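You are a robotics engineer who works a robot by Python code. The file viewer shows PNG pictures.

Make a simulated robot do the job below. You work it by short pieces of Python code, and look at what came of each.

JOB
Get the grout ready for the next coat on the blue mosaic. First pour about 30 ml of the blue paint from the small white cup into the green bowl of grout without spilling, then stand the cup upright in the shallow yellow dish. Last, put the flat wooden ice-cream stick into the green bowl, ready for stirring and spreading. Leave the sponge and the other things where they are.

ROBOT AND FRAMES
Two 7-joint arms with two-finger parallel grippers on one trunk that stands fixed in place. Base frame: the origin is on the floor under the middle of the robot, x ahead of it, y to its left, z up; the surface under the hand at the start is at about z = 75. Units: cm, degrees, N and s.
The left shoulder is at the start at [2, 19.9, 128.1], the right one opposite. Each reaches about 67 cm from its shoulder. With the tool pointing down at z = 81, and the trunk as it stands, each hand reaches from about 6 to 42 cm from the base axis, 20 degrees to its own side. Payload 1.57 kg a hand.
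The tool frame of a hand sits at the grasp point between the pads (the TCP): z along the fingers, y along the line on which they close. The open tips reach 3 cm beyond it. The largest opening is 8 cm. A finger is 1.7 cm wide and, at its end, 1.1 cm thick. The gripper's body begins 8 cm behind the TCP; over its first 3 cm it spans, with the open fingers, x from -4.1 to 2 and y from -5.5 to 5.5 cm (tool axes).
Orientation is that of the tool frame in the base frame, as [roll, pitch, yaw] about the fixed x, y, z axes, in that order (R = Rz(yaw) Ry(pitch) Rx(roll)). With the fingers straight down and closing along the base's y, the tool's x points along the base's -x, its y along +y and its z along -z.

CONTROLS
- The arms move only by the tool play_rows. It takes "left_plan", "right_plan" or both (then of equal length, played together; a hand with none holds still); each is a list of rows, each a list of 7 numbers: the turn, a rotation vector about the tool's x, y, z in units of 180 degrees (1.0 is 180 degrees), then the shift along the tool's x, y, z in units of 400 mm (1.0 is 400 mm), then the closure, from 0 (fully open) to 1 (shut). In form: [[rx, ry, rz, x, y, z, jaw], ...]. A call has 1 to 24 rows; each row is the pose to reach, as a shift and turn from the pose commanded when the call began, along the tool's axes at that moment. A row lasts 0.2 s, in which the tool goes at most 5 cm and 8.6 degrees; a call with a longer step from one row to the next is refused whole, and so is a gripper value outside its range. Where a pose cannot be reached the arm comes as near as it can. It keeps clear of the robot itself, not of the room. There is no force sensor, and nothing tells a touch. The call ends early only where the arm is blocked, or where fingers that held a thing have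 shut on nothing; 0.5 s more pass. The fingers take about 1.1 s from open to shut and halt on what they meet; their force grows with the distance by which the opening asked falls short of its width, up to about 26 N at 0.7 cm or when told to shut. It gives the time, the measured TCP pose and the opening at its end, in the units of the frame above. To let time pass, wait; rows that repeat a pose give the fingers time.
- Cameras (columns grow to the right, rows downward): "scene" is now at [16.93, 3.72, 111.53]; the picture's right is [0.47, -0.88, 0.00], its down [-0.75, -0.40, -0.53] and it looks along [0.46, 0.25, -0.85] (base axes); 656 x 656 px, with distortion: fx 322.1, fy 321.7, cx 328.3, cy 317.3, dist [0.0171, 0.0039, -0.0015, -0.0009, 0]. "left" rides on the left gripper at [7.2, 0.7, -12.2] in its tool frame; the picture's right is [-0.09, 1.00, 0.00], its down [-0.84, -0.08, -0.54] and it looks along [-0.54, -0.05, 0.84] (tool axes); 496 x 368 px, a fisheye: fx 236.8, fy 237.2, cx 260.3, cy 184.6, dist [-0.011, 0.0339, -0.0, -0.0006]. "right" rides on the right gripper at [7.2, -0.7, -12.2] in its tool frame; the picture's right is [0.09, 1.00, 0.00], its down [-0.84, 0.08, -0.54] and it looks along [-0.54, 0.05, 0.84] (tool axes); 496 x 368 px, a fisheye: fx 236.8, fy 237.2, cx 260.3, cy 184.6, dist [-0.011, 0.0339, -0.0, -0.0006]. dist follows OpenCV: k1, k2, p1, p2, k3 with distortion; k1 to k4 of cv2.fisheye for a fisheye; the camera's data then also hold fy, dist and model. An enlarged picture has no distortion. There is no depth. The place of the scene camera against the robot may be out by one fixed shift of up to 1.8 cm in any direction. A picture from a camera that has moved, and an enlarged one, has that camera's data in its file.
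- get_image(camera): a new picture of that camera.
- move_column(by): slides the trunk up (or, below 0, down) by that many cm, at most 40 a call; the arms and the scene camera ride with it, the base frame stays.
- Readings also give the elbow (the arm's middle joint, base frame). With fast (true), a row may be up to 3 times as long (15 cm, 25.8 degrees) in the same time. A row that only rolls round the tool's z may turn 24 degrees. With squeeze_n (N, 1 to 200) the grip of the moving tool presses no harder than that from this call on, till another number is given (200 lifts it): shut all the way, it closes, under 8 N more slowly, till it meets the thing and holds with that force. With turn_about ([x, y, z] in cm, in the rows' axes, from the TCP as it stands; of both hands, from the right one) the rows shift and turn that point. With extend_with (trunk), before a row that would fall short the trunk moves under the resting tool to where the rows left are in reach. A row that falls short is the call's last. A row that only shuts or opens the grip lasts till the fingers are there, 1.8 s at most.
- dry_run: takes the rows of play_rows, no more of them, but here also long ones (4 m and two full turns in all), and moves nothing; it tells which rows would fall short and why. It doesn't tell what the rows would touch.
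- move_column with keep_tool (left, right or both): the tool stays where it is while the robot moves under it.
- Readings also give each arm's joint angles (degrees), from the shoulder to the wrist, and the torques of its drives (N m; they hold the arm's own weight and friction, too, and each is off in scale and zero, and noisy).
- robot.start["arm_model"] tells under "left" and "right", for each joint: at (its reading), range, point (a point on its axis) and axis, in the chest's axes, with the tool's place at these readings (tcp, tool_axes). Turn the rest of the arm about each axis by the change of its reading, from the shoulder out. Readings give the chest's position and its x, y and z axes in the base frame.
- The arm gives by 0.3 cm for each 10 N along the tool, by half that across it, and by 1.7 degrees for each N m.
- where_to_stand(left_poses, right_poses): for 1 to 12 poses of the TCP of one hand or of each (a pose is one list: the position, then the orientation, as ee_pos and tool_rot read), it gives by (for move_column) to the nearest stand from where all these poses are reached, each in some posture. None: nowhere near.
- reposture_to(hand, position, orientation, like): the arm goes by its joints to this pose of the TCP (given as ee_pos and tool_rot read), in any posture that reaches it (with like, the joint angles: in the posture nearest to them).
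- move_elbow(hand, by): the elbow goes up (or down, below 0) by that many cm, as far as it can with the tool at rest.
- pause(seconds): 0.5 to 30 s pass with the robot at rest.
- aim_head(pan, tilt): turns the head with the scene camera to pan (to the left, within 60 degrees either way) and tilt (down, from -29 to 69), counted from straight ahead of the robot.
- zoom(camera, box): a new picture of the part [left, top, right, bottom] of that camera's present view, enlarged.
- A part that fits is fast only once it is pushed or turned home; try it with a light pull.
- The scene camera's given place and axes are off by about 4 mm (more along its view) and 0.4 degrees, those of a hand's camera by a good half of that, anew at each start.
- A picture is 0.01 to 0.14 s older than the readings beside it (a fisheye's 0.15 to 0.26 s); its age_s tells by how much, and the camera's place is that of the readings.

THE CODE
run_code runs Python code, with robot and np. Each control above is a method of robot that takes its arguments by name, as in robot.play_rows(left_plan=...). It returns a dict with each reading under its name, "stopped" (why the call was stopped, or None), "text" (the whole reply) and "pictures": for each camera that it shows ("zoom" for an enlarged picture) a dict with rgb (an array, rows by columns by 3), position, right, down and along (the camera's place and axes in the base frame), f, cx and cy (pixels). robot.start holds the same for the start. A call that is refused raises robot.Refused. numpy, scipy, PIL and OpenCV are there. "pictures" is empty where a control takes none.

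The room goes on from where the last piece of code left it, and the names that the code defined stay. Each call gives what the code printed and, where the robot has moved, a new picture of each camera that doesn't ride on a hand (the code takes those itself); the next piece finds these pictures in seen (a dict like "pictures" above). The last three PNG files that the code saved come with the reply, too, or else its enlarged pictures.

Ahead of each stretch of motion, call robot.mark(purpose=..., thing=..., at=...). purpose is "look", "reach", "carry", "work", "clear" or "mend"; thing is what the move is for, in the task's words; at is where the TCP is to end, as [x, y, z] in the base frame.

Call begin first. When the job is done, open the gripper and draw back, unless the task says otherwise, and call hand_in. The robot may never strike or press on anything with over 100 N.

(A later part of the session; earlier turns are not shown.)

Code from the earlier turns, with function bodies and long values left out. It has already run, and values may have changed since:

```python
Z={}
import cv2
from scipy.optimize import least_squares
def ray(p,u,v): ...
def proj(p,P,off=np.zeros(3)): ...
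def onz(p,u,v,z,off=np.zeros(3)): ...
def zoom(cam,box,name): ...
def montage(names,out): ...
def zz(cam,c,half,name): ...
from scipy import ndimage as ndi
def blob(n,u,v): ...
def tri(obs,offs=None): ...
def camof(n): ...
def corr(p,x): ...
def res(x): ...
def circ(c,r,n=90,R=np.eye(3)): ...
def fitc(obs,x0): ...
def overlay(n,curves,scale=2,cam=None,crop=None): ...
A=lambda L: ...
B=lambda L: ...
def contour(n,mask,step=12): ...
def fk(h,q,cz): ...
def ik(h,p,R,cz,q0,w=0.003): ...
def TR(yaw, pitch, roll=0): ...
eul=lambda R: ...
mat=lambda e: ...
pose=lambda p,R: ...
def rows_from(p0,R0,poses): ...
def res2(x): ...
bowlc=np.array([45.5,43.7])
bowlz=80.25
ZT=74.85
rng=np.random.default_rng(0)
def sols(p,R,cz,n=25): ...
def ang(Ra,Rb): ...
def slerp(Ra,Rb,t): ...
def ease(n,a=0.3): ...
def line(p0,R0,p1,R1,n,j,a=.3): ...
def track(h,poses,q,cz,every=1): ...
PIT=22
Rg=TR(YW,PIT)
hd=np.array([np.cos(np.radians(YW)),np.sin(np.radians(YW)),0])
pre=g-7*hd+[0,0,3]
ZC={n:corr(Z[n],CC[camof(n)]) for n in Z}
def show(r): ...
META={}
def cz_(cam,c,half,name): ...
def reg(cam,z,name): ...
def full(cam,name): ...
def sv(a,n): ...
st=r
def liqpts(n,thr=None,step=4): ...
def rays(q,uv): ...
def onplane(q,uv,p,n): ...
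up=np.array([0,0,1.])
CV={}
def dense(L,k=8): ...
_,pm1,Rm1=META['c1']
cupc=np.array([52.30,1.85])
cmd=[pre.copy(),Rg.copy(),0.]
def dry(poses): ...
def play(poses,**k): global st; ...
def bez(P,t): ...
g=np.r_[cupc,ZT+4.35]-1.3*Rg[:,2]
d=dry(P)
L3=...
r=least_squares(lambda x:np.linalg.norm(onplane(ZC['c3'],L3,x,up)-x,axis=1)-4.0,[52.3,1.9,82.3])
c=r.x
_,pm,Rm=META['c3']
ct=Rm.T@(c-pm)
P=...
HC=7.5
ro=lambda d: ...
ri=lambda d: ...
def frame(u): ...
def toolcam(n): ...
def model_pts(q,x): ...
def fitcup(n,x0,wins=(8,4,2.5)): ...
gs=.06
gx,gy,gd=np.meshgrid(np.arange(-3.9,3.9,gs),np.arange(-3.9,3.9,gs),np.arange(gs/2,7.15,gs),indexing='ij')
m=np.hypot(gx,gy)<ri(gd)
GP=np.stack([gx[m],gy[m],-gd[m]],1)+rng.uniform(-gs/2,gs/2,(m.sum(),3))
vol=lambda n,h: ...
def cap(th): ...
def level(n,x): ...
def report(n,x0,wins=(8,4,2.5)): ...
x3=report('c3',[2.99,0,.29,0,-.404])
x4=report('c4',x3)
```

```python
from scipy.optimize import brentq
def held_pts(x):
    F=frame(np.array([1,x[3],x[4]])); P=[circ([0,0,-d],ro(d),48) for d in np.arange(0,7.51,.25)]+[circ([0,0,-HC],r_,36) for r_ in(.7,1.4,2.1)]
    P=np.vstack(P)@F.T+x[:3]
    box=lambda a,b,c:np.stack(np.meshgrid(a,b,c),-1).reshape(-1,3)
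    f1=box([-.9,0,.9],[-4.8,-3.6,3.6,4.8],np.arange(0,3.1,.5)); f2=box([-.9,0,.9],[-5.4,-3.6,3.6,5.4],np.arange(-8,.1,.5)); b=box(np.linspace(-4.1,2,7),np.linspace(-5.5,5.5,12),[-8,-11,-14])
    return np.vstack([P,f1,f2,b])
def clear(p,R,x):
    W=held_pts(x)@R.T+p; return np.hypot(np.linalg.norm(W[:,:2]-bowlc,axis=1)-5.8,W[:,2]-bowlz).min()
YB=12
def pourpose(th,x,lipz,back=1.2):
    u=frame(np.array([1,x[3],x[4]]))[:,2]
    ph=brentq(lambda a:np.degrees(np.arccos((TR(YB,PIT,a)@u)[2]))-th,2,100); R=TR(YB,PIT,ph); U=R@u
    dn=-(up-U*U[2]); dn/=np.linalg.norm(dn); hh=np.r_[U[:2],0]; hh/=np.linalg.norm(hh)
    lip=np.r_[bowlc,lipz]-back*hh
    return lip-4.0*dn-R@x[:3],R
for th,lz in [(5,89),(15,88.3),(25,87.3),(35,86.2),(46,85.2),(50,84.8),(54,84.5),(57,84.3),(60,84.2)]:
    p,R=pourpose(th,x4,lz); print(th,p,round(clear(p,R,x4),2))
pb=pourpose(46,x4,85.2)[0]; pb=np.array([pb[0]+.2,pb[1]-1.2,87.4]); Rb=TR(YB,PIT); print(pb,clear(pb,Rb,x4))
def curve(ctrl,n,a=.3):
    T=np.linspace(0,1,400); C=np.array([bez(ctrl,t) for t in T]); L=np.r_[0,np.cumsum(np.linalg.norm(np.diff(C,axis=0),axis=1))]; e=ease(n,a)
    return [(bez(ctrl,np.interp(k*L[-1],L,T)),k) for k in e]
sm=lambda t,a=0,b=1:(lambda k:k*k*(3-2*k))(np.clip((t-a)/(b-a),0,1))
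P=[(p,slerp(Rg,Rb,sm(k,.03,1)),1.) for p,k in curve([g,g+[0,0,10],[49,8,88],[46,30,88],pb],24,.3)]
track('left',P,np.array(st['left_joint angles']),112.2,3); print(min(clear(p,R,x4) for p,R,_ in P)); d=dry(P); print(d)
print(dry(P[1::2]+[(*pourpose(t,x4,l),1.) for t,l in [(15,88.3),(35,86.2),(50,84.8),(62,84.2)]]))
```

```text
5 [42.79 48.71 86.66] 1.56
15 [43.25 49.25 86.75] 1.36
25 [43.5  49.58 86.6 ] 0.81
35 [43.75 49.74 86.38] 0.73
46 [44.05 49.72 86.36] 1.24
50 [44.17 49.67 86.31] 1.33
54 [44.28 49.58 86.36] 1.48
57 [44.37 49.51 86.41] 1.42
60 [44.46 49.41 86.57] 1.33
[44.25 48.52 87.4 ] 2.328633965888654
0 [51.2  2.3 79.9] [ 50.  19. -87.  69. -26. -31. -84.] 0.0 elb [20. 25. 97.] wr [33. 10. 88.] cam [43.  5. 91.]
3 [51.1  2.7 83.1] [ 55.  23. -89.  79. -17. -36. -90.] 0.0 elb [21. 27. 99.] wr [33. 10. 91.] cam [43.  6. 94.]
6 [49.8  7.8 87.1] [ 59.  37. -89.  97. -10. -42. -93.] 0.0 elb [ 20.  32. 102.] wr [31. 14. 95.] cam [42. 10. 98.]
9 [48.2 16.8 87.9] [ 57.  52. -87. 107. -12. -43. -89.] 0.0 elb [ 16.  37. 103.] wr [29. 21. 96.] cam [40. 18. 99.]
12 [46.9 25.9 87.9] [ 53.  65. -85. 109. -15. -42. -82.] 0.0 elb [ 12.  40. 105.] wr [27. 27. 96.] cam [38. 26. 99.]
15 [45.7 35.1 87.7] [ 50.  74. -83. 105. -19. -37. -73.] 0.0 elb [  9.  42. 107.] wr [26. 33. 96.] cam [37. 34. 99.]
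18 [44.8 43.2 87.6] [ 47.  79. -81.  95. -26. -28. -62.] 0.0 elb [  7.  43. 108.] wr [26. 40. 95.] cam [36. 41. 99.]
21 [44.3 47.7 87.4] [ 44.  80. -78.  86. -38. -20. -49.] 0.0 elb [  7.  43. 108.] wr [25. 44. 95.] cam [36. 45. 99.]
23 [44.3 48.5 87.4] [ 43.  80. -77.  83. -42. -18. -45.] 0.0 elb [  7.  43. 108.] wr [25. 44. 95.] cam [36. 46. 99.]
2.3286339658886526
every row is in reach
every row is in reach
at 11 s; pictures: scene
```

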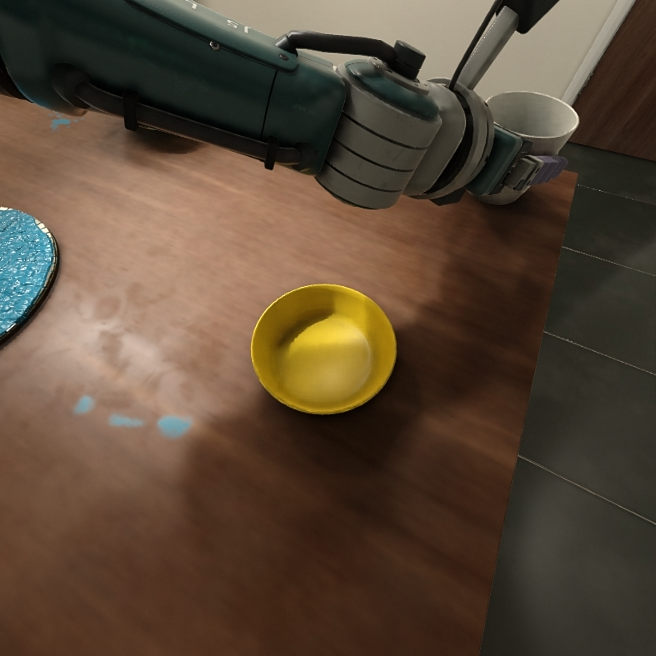

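```python
YB=2
pb=pourpose(46,x4,85.2)[0]; pb=np.array([pb[0],pb[1]-.3,87.5]); Rb=TR(YB,PIT)
P=[(p,slerp(Rg,Rb,sm(k,.03,1)),1.) for p,k in curve([g,g+[0,0,10],[49,8,88],[46,30,88],pb],24,.3)]
track('left',P,np.array(st['left_joint angles']),112.2,30); print(min(clear(p,R,x4) for p,R,_ in P)); d=dry(P)
d2=dry(P[1::2]+[(*pourpose(t,x4,l),1.) for t,l in [(15,88.3),(35,86.2),(50,84.8),(62,84.2)]]); print(d,d2)
if d==d2=='every row is in reach':
    robot.mark(purpose='carry',thing='small white cup to the green bowl',at=[float(v) for v in pb])
    play(P)
    cz_('left',(265,160),100,'c5'); x5=report('c5',x4)
    full('left','f5'); sv(overlay('f5',[(circ(np.r_[bowlc,bowlz],5.86),(255,0,0))]),'left.png')
```

```text
0 [51.2  2.3 79.9] [ 50.  19. -87.  69. -26. -31. -84.] 0.0 elb [20. 25. 97.] wr [33. 10. 88.] cam [43.  5. 91.]
23 [45.1 49.6 87.5] [  50.   77.  -83.   68. -123.  -14.   34.] 0.0 elb [  8.  43. 107.] wr [26. 49. 95.] cam [37. 49. 99.]
2.4299487178665053
every row is in reach every row is in reach
None t 16.0 L [45.13, 49.74, 87.34] [-179.7, -67.8, 1.8] 7.2 [46.0, 77.1, -78.5, 67.6, -127.5, -13.4, 36.7] elb [8.03, 42.51, 107.11] chest [-0.07, -0.02, 112.18] tq [7.34, 7.13, 4.07, -0.92, 0.22, -1.24, 0.01]
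 err [ 0.01  0.16 -0.16] 0.24
Traceback (most recent call last):
  File "code27", line 10, in <module>
    cz_('left',(265,160),100,'c5'); x5=report('c5',x4)
                                       ~~~~~~^^^^^^^^^
  File "code25", line 39, in report
    print(n,np.round(x,3).tolist(),'fit',round(e,2),'tilt',round(th,2),'up',nn.round(3).tolist(),'h',np.percentile(h,[10,50,90]),'V',round(vol(nn,np.median(h)),1),'cap',round(cap(th),1))
                                                                                                     ~~~~~~~~~~~~~^^^^^^^^^^^^^^
IndexError: index -1 is out of bounds for axis 0 with size 0
at 16 s; pictures: scene, 099_zoom.png
```

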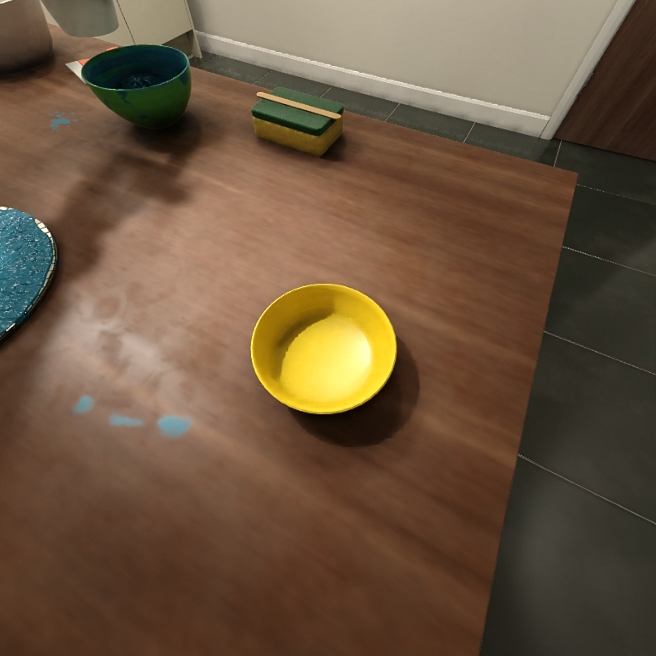

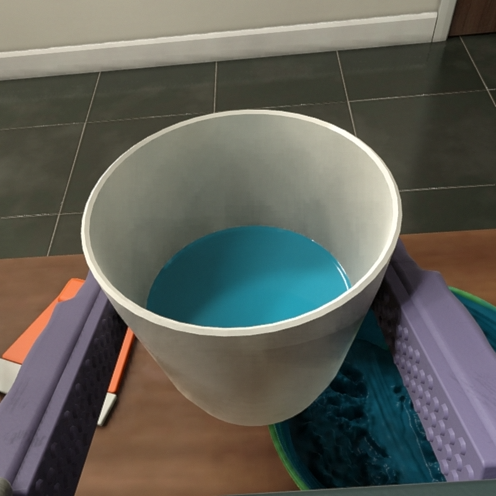

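```python
def liqpts2(n,x,step=3):
    q=toolcam(n); F=frame(np.array([1,x[3],x[4]])); M=np.zeros(q['rgb'].shape[:2],np.uint8); cv2.fillPoly(M,[proj(q,circ(x[:3],3.85,90,F)).round().astype(np.int32)],1)
    a=ndi.gaussian_filter(Z[n]['rgb'].astype(float),(.7,.7,0)); k=(a[...,2]-a[...,0])/(a[...,2]+a[...,0]+1)
    return np.array(contour(n,ndi.binary_opening((k>.2)&(M>0),iterations=2),step))
def level(n,x):
    q=toolcam(n); c=x[:3]; F=frame(np.array([1,x[3],x[4]])); lp=liqpts2(n,x)
    lp=lp[np.linalg.norm(onplane(q,lp,c,F[:,2])-c,axis=1)<3.62]
    o=F.T@(q['position']-c); D=rays(q,lp)@F; ts=np.arange(5,25,.01); PP=o+ts[None,:,None]*D[:,None]
    hit=(PP[...,2]<0)&((np.hypot(PP[...,0],PP[...,1])>ri(-PP[...,2]))|(PP[...,2]<-7.15)); X=PP[np.arange(len(lp)),hit.argmax(1)]
    nn=F.T@META[n][2].T@up; h=X@nn; return X,nn,h
x5=report('c5',x4,(3,2))
full('left','f5'); sv(overlay('f5',[(circ(np.r_[bowlc,bowlz],5.86),(255,0,0))]),'left.png')
cz_('scene',(120,70),70,'s5'); sv(overlay('s5',[(circ(np.r_[bowlc,bowlz],5.86),(255,0,0))],1.5),'b.png')
cz_('scene',(298,120),55,'ssp5')
```

```text
c5 [2.931, 0.038, 0.148, 0.003, -0.393] fit 0.19 tilt 0.79 up [0.013, -0.005, 1.0] h [-4.17 -4.13 -4.11] V 88.5 cap 247.7
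at 16 s; pictures: a.png, left.png, b.png
```

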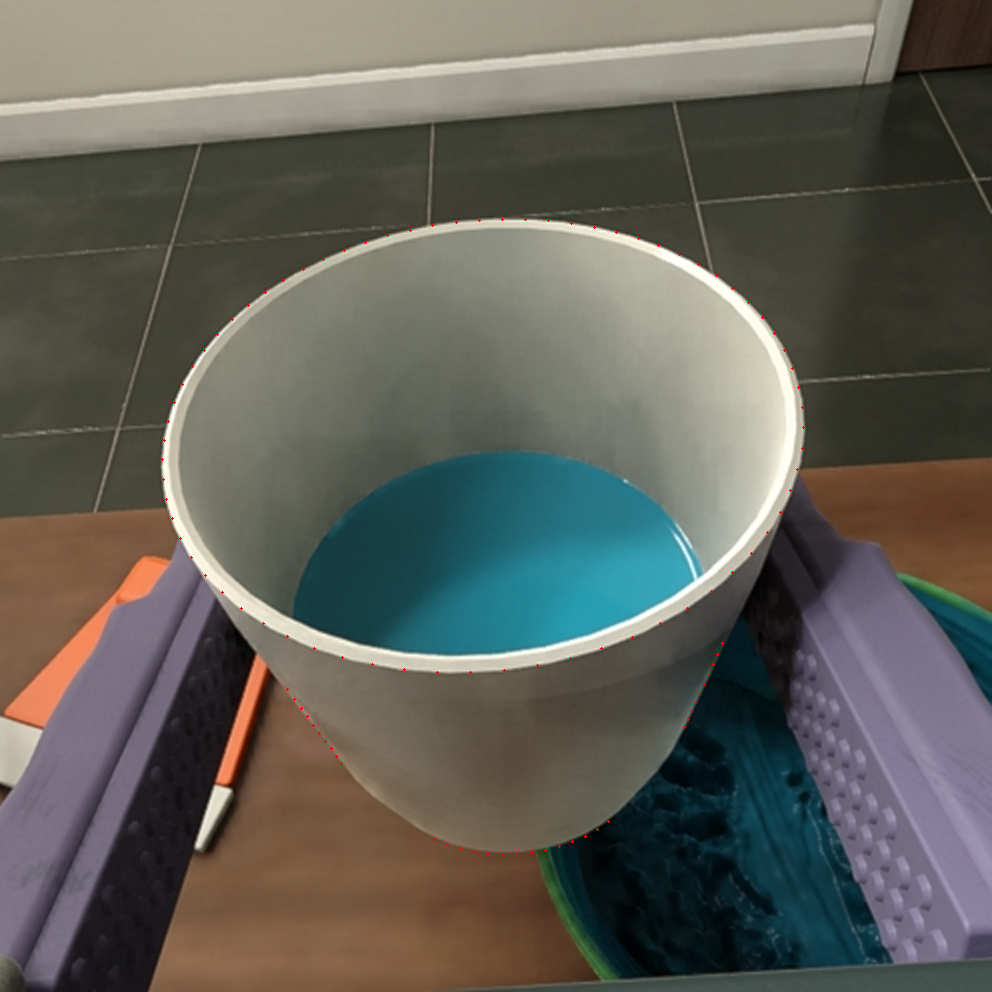

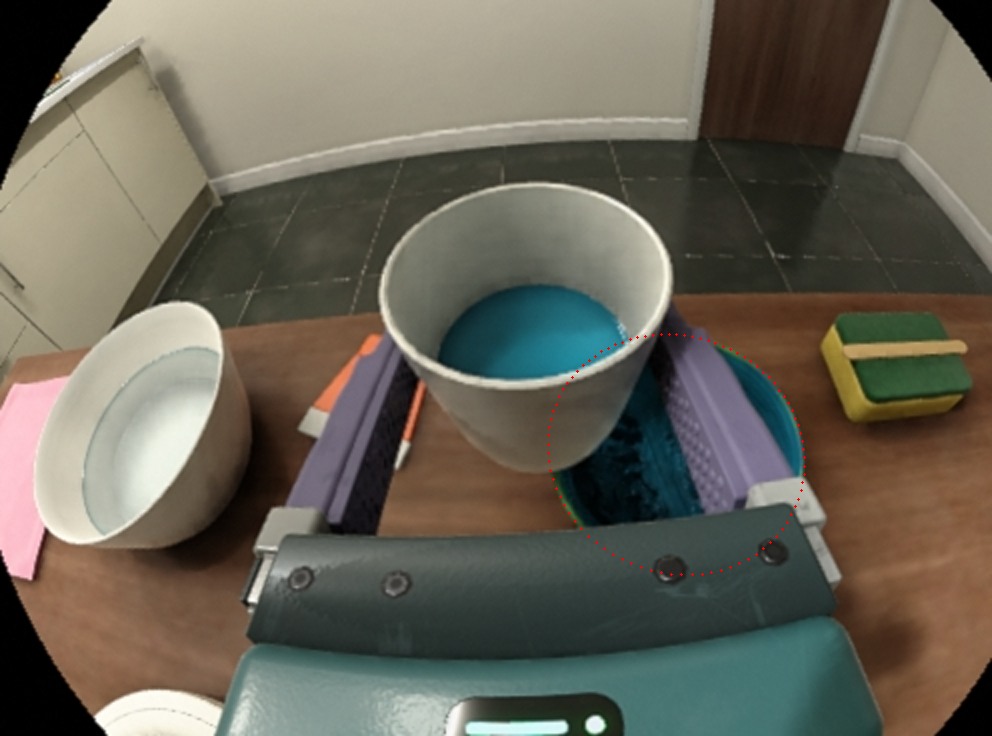

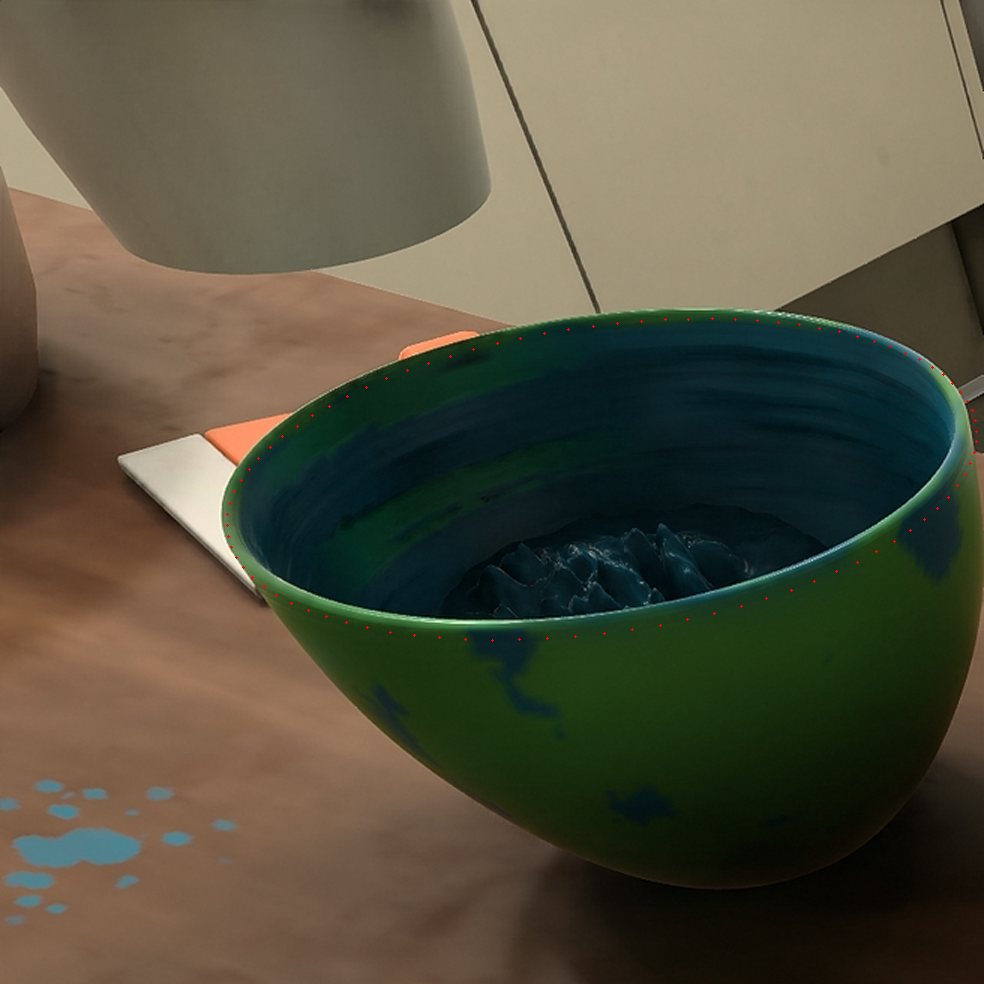

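```python
bowlz=80.4
p47,R47=pourpose(47,x5,85.4)
P=[(np.r_[(pb+(p47-pb)*t)[:2],pb[2]+(p47[2]-pb[2])*sm(t,.55,1)],slerp(Rb,R47,t),1.) for t in ease(14,.35)]
print([round(float(clear(p,R,x5)),2) for p,R,_ in P],p47); d=dry(P); print(d)
if d=='every row is in reach':
    robot.mark(purpose='work',thing='pour about 30 ml of blue paint into the green bowl',at=[float(v) for v in p47])
    play(P)
    cz_('left',(265,160),100,'c6'); x6=report('c6',x5,(5,3,2))
    full('left','f6'); sv(overlay('f6',[]),'left.png')
    cz_('scene',(120,70),70,'s6'); sv(overlay('s6',[],1.5),'b.png')
```

```text
[2.22, 2.18, 2.12, 2.02, 1.87, 1.71, 1.54, 1.35, 1.17, 1.19, 1.25, 1.32, 1.37, 1.4] [45.1  49.86 86.69]
every row is in reach
None t 19.3 L [45.01, 49.9, 86.76] [-117.4, -35.9, -70.9] 7.19 [36.7, 75.3, -67.5, 65.4, -135.2, -13.7, -9.3] elb [7.76, 42.4, 106.09] chest [-0.08, -0.02, 112.18] tq [7.51, 8.16, 4.21, -0.22, 0.23, -1.33, 0.1]
 err [-0.09  0.04  0.07] 0.23
c6 [2.834, -0.049, 0.279, -0.016, -0.379] fit 0.55 tilt 46.29 up [0.141, -0.709, 0.691] h [-3.18 -3.06 -1.15] V 86.4 cap 102.4
at 20 s; pictures: scene, a.png, left.png, b.png
```

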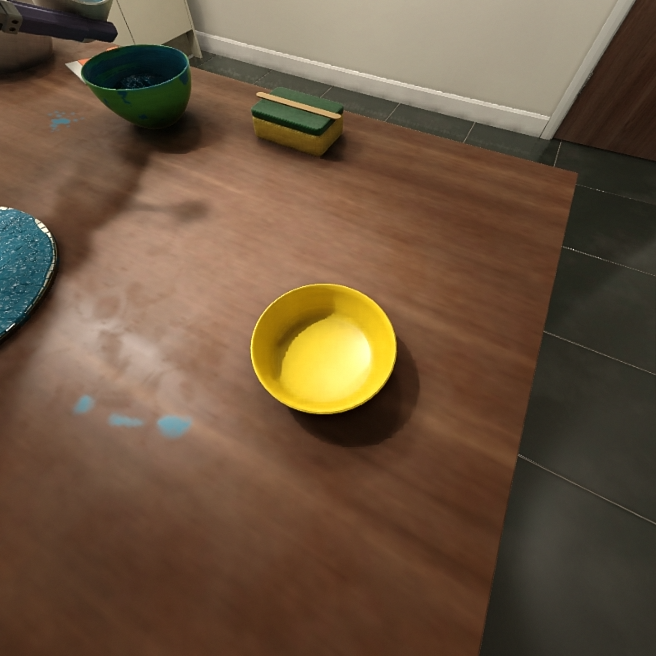

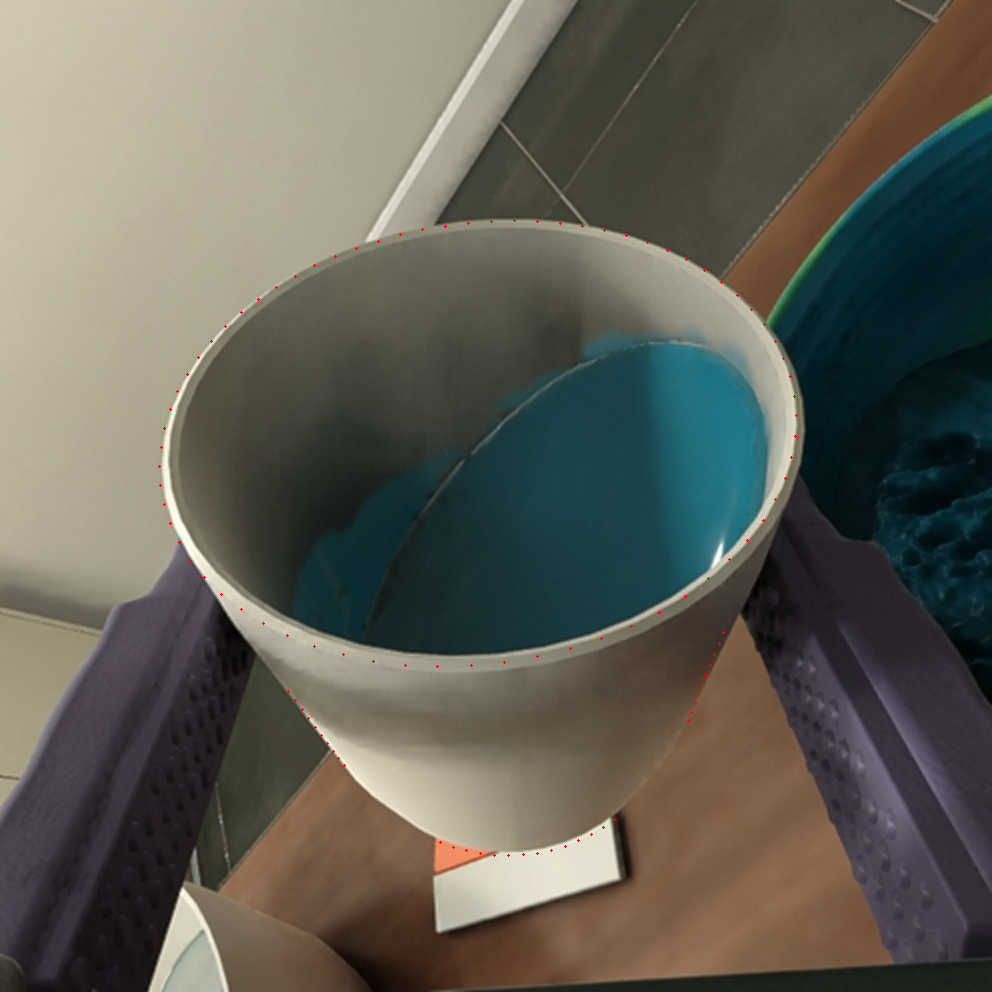

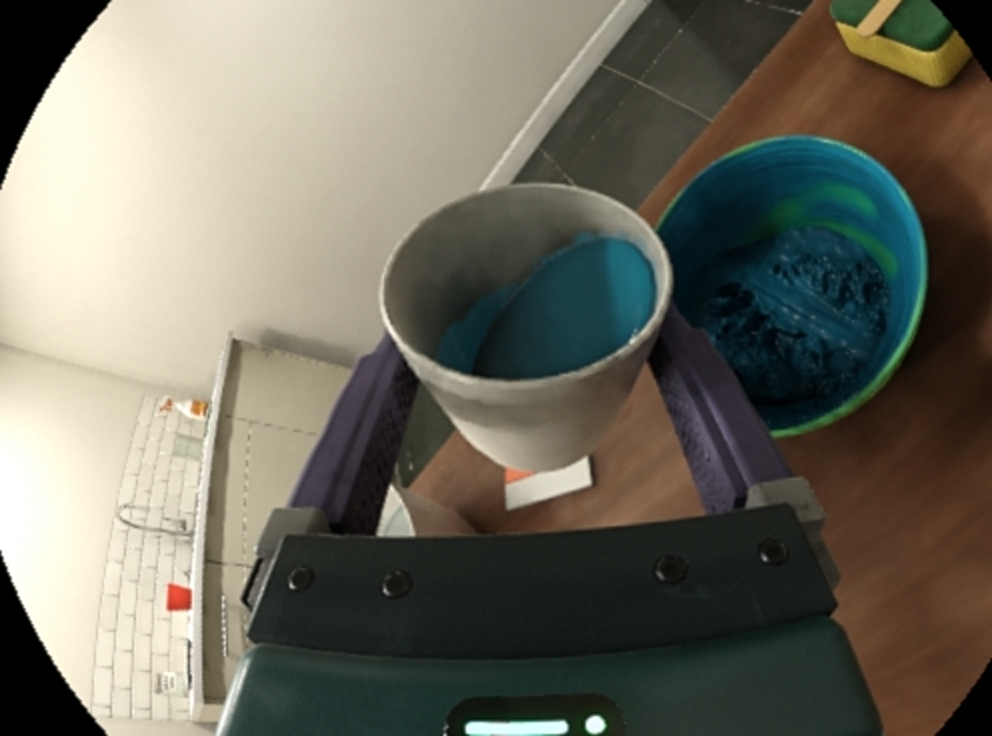

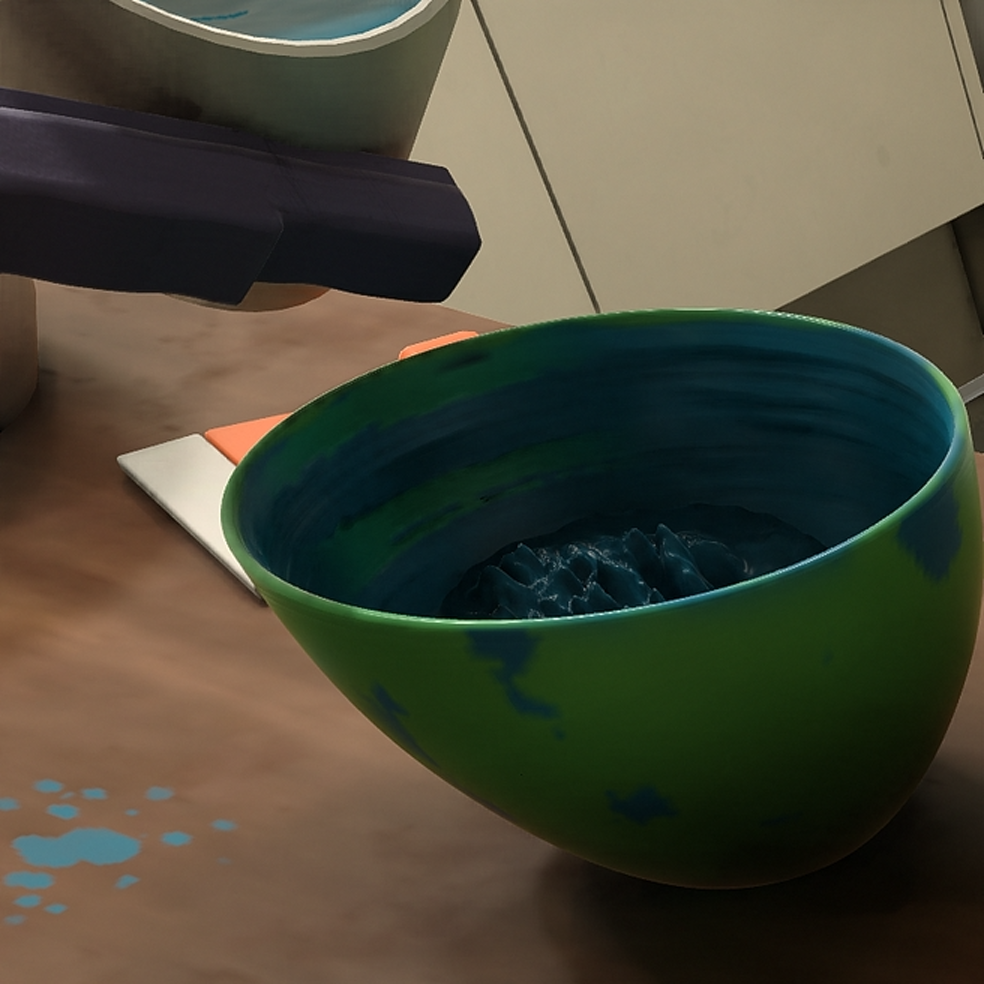

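```python
def manual(n,x,L):
    q=toolcam(n); c=x[:3]; F=frame(np.array([1,x[3],x[4]])); lp=np.array(A(L))
    o=F.T@(q['position']-c); D=rays(q,lp)@F; ts=np.arange(5,25,.005); PP=o+ts[None,:,None]*D[:,None]
    hit=(PP[...,2]<0)&((np.hypot(PP[...,0],PP[...,1])>ri(-PP[...,2]))|(PP[...,2]<-7.15)); X=PP[np.arange(len(lp)),hit.argmax(1)]
    nn=F.T@META[n][2].T@up; h=X@nn; th=np.degrees(np.arccos(nn[2]))
    print('tilt',round(th,2),'h',h,'depth',-X[:,2],'V',round(vol(nn,np.median(h)),1),'cap',round(cap(th),1),'lip h',round(-ri(0)*np.sin(np.radians(th)),2))
manual('c6',x5,[(368,635),(385,575),(420,515),(465,457),(510,415),(560,378),(610,354),(670,342),(715,350),(750,387),(767,440)])
def lipw(x):
    p=np.array(st['left_ee_pos']);R=mat(st['left_tool_rot']);U=R@frame(np.array([1,x[3],x[4]]))[:,2];dn=-(up-U*U[2]);dn/=np.linalg.norm(dn);return p+R@x[:3]+4*dn
lp=lipw(x5); print(lp)
R=mat(st['left_tool_rot']);W=np.array([[xx,yy,zz_] for xx in(.85,) for yy in(3.6,4.9) for zz_ in np.arange(-3,3.1,.25)])@R.T+st['left_ee_pos']; print('finger to fall line',np.linalg.norm((W-lp)[:,:2],axis=1).min())
cz_('left',(395,143),80,'b6'); sv(overlay('b6',[(np.linspace(lp,[lp[0],lp[1],77],30),(255,0,0)),(circ(np.r_[bowlc,bowlz],5.86),(255,255,0))]),'a.png')
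```

```text
tilt 47.16 h [-2.93 -2.87 -2.95 -3.   -3.08 -3.13 -3.18 -3.21 -3.21 -3.23 -3.12] depth [6.74 6.04 5.19 4.21 3.4  2.58 1.9  1.25 0.87 0.78 0.79] V 81.6 cap 98.7 lip h -2.77
[45.57 44.94 85.46]
finger to fall line 1.2231839276758207
at 22 s; pictures: a.png
```

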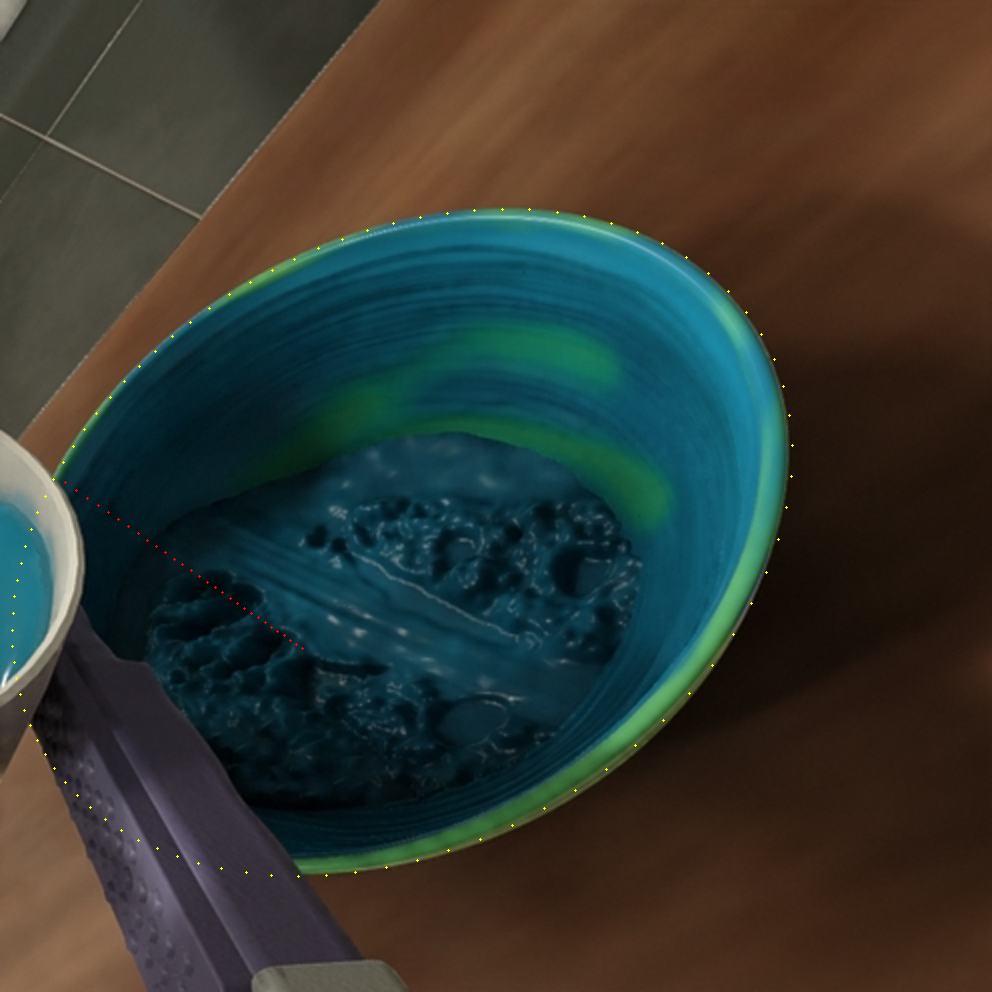

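```python
cz_('left',(265,145),80,'c7')
def draw(n,x,Vs,scale=2):
    q=toolcam(n); F=frame(np.array([1,x[3],x[4]])); nn=F.T@META[n][2].T@up; hs=np.sort(GP[::7]@nn); cv=[(circ(x[:3],4.0,90,F),(255,0,0))]
    for V,col in Vs:
        h=hs[int(V/gs**3/7)]; t=np.linspace(0,2*np.pi,90,endpoint=False); dd=np.linspace(-.5,7.15,600)
        PP=np.stack([ri(dd)[None]*np.cos(t)[:,None],ri(dd)[None]*np.sin(t)[:,None],-dd[None]+0*t[:,None]],-1); e=np.abs(PP@nn-h); k=e.argmin(1); X=PP[np.arange(90),k][e.min(1)<.02]
        cv.append((X@F.T+x[:3],col))
    return overlay(n,cv,scale,cam=q)
sv(draw('c7',x5,[(88.8,(255,255,0))]),'a.png')
```

```text
at 22 s; pictures: a.png
```

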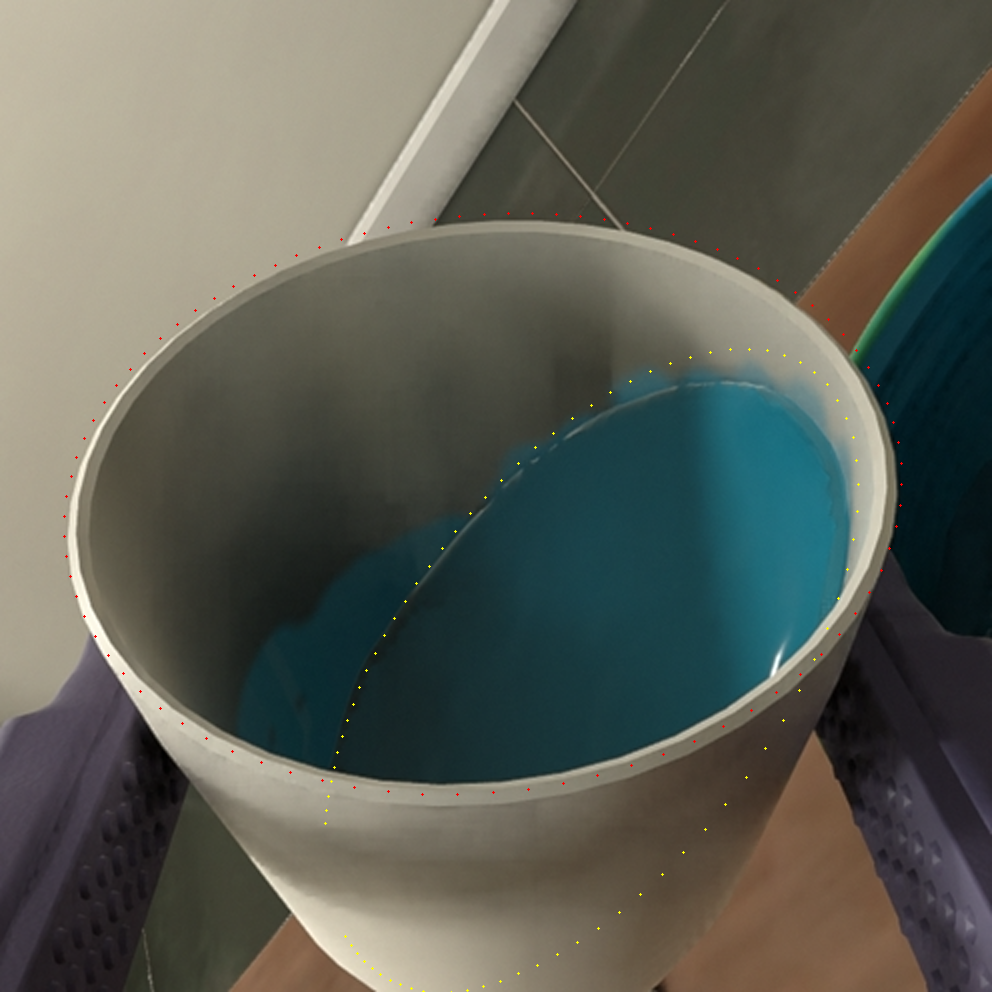

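```python
def wallpts(n,x,L,dr=0):
    q=toolcam(n); c=x[:3]; F=frame(np.array([1,x[3],x[4]])); lp=np.array(A(L))
    o=F.T@(q['position']-c); D=rays(q,lp)@F; ts=np.arange(5,25,.005); PP=o+ts[None,:,None]*D[:,None]
    hit=(PP[...,2]<0)&((np.hypot(PP[...,0],PP[...,1])>ri(-PP[...,2])+dr)|(PP[...,2]<-7.15)); return PP[np.arange(len(lp)),hit.argmax(1)],F.T@META[n][2].T@up
def freefit(n,x,L,dr=0):
    X,nn=wallpts(n,x,L,dr); az=np.arctan2(nn[1],nn[0]); N=lambda t:np.array([np.sin(t)*np.cos(az),np.sin(t)*np.sin(az),np.cos(t)])
    r=least_squares(lambda v:X@N(v[0])-v[1],[.8,-3]); print('dr',dr,'tilt',np.degrees(r.x[0]).round(1),'h',r.x[1].round(2),'res',r.fun,'V',round(vol(N(r.x[0]),r.x[1]),1),'| level',X@nn)
L7=[(334,765),(345,722),(362,670),(390,627),(420,584),(470,527),(520,474),(575,432),(640,398),(700,383),(760,386),(805,418),(835,470)]
for dr in[-.2,-.1,0,.1]: freefit('c7',x5,L7,dr)
cz_('left',(305,140),36,'c7z'); sv(draw('c7z',x5,[(88.8,(255,255,0))]),'a.png')
```

```text
dr -0.2 tilt 46.0 h -2.62 res [ 3.99 -0.29 -0.22 -0.32 -0.35 -0.41 -0.37 -0.37 -0.38 -0.38 -0.36 -0.34 -0.19] V 108.6 | level [ 1.39 -2.79 -2.74 -2.85 -2.89 -2.97 -2.96 -2.98 -3.01 -3.03 -3.01 -3.   -2.85]
dr -0.1 tilt 45.5 h -2.73 res [ 4.08 -0.32 -0.25 -0.33 -0.35 -0.4  -0.35 -0.35 -0.35 -0.36 -0.35 -0.36 -0.3 ] V 104.3 | level [ 1.39 -2.87 -2.82 -2.92 -2.96 -3.04 -3.03 -3.05 -3.09 -3.12 -3.12 -3.15 -3.09]
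dr 0 tilt 45.0 h -2.82 res [ 4.17 -0.35 -0.27 -0.34 -0.35 -0.39 -0.33 -0.33 -0.33 -0.34 -0.35 -0.39 -0.4 ] V 100.2 | level [ 1.39 -2.95 -2.9  -2.99 -3.03 -3.11 -3.1  -3.13 -3.17 -3.21 -3.23 -3.29 -3.29]
dr 0.1 tilt 44.5 h -3.29 res [-0.07 -0.02  0.06  0.   -0.   -0.02  0.04  0.05  0.05  0.04  0.02 -0.05 -0.11] V 79.5 | level [-3.05 -3.02 -2.97 -3.07 -3.1  -3.18 -3.17 -3.2  -3.25 -3.3  -3.34 -3.42 -3.48]
at 22 s; pictures: a.png
```

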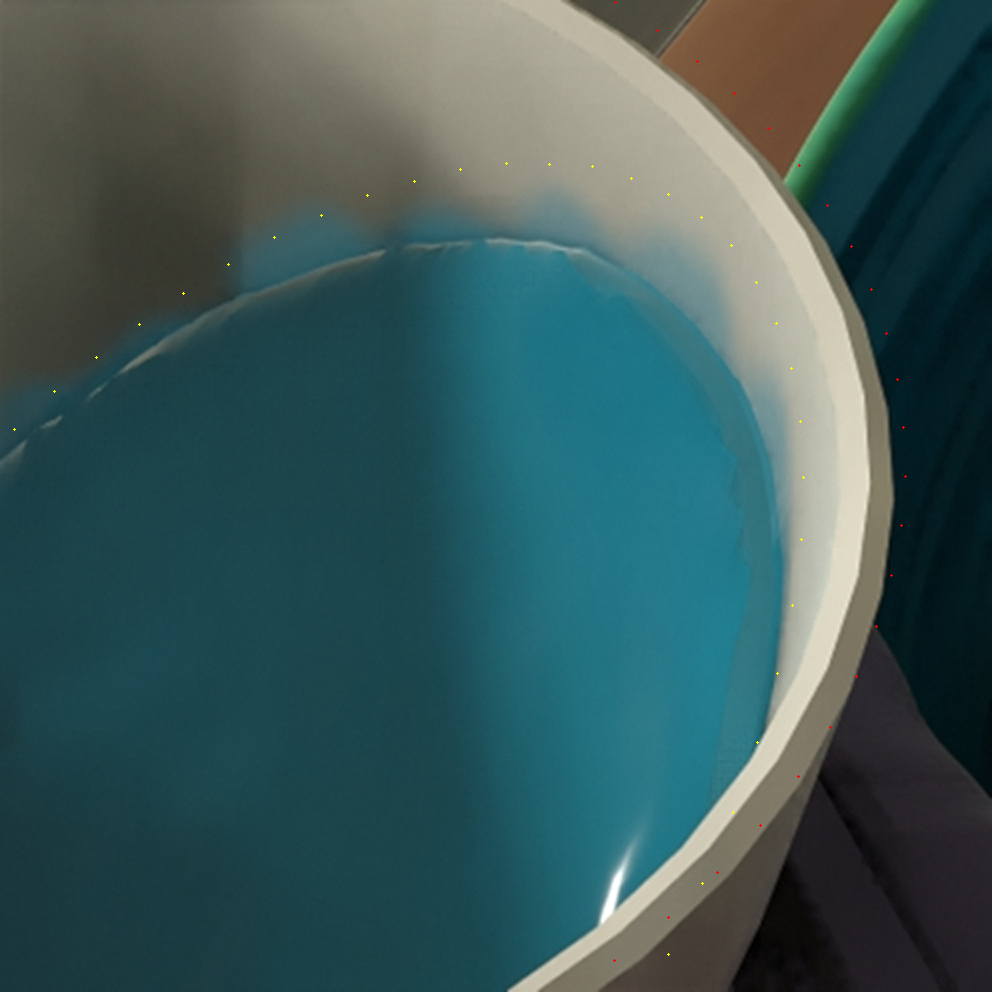

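```python
L7=L7[1:]; freefit('c7',x5,L7); manual('c7',x5,L7)
lz=lambda th:np.interp(th,[47,50,54,57,60,64],[85.4,85.0,84.65,84.45,84.35,84.2])
P=[(*pourpose(th,x5,lz(th)),1.) for th in 47+9*ease(12,.25)]; P+= [P[-1]]*3
print([round(float(clear(p,R,x5)),2) for p,R,_ in P]); d=dry(P); print(d)
if d=='every row is in reach':
    play(P)
    full('left','f8'); cz_('scene',(120,70),70,'s8'); cz_('left',(265,145),80,'c8')
    sv(overlay('f8',[]),'left.png'); sv(overlay('s8',[],1.5),'b.png'); sv(draw('c8',x5,[(82,(255,255,0)),(52,(0,255,0))]),'a.png')
```

```text
dr 0 tilt 44.7 h -3.18 res [-0.02  0.06 -0.01 -0.02 -0.05  0.01  0.03  0.03  0.02  0.02 -0.03 -0.03] V 83.9 | level [-2.95 -2.9  -2.99 -3.03 -3.11 -3.1  -3.13 -3.17 -3.21 -3.23 -3.29 -3.29]
tilt 47.16 h [-2.95 -2.9  -2.99 -3.03 -3.11 -3.1  -3.13 -3.17 -3.21 -3.23 -3.29 -3.29] depth [6.46 5.94 5.5  4.98 4.2  3.38 2.67 1.96 1.45 1.03 0.9  0.91] V 81.8 cap 98.7 lip h -2.77
[1.4, 1.4, 1.39, 1.38, 1.39, 1.41, 1.44, 1.46, 1.5, 1.54, 1.53, 1.52, 1.52, 1.52, 1.52]
every row is in reach
None t 24.7 L [45.34, 49.58, 86.53] [-114.8, -27.2, -76.2] 7.19 [36.1, 74.6, -66.1, 65.1, -138.0, -13.4, -16.8] elb [7.87, 41.9, 105.61] chest [-0.08, -0.02, 112.18] tq [7.14, 8.77, 4.05, -0.27, 0.2, -1.12, 0.06]
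 err [ 0.01 -0.05 -0.05] 0.15
at 25 s; pictures: scene, left.png, b.png, a.png
```

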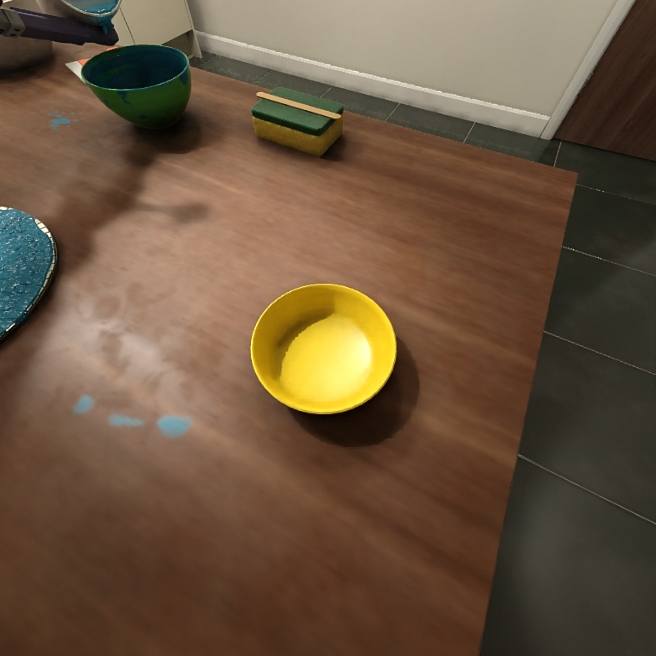

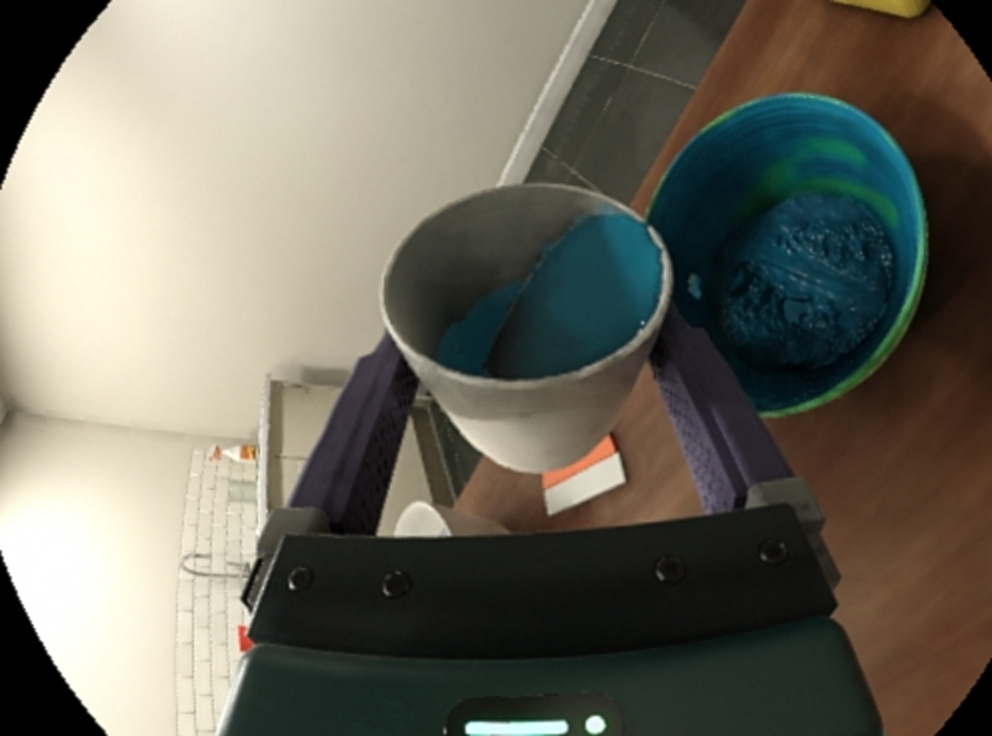

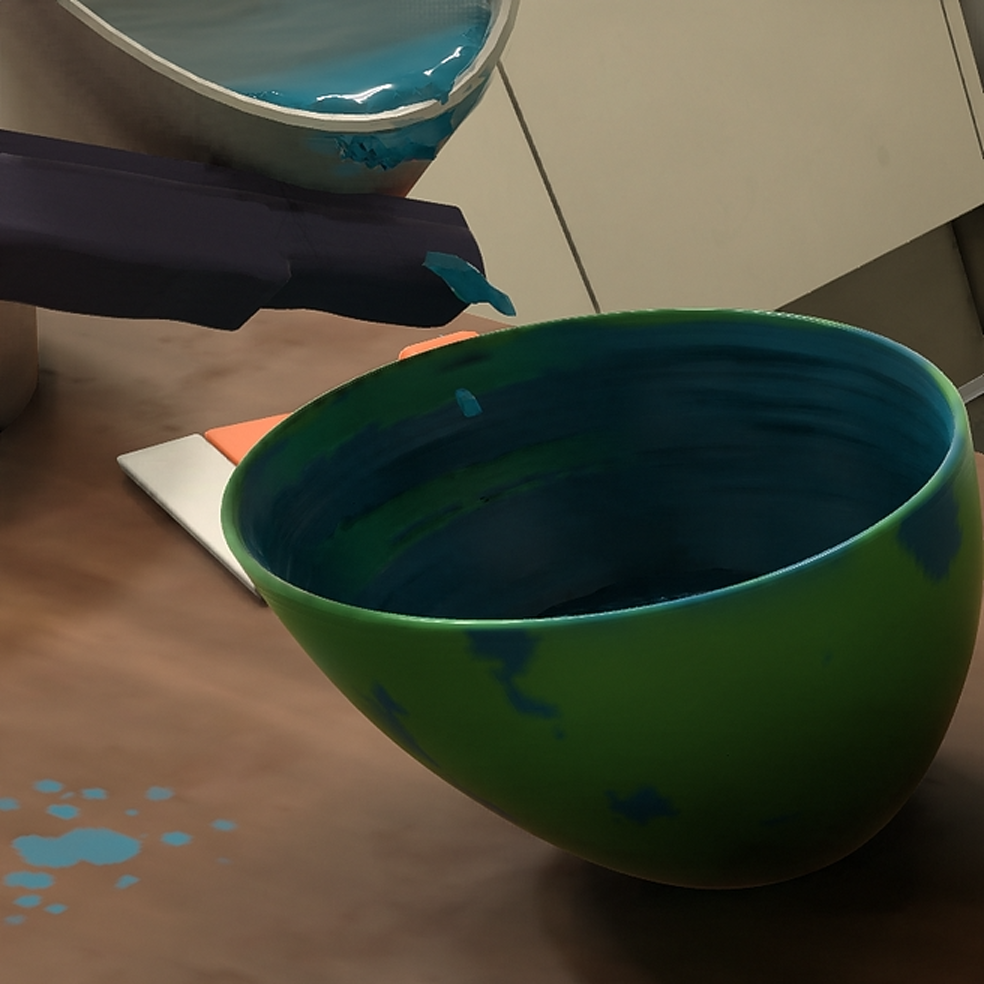

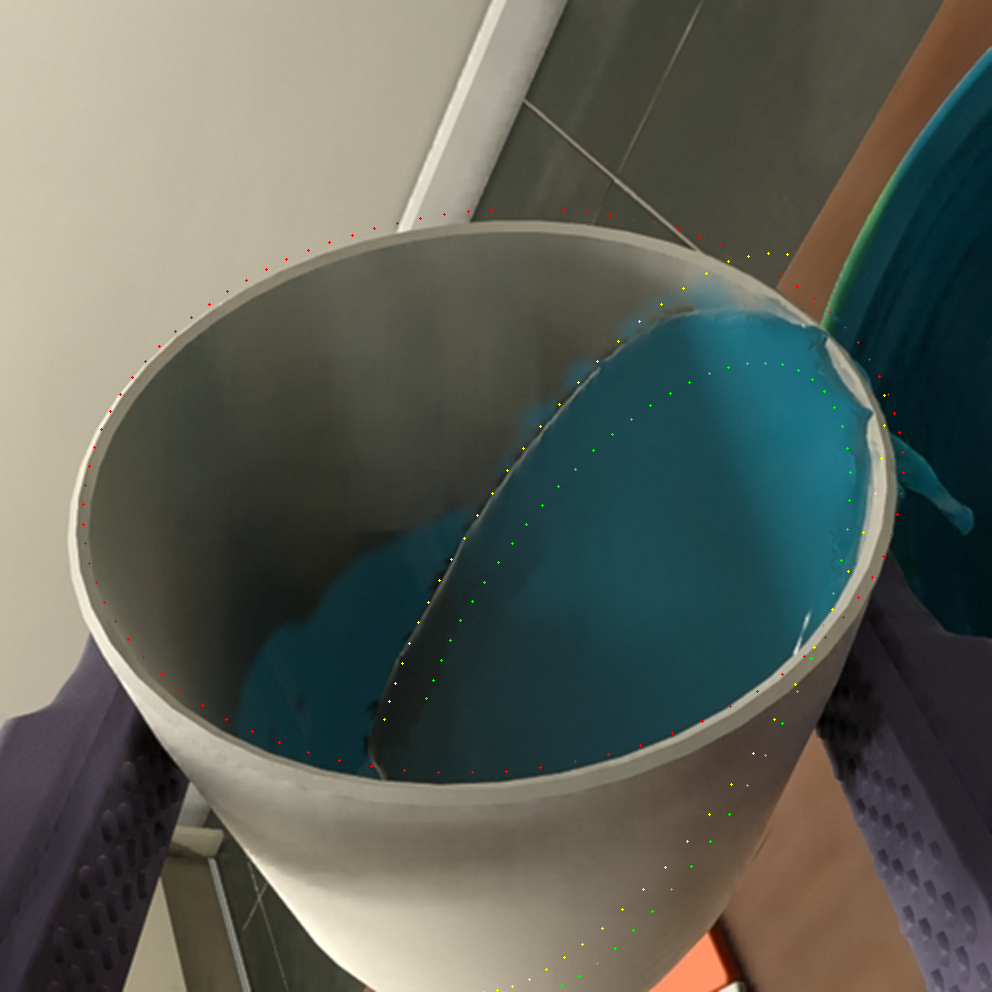

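```python
full('left','f9'); cz_('scene',(120,70),70,'s9'); cz_('left',(265,145),80,'c9')
TC=toolcam('c5')
def toolcam(n):
    q=dict(ZC[n])
    for k in['position','right','down','along']: q[k]=TC[k]
    return q
sv(overlay('f9',[]),'left.png'); sv(overlay('s9',[],1.5),'b.png'); sv(draw('c9',x5,[(85,(255,255,0)),(70,(255,0,255)),(55,(0,255,0))]),'a.png')
freefit('c7',x5,L7); manual('c7',x5,L7)
```

```text
dr 0 tilt 44.9 h -3.13 res [-0.02  0.06 -0.01 -0.02 -0.05  0.01  0.02  0.02  0.01  0.02 -0.02 -0.01] V 85.8 | level [-2.92 -2.86 -2.96 -3.   -3.08 -3.06 -3.09 -3.13 -3.17 -3.18 -3.23 -3.22]
tilt 47.16 h [-2.92 -2.86 -2.96 -3.   -3.08 -3.06 -3.09 -3.13 -3.17 -3.18 -3.23 -3.22] depth [6.42 5.89 5.45 4.92 4.14 3.32 2.59 1.89 1.36 0.94 0.8  0.79] V 83.4 cap 98.7 lip h -2.77
at 29 s; pictures: left.png, b.png, a.png
```

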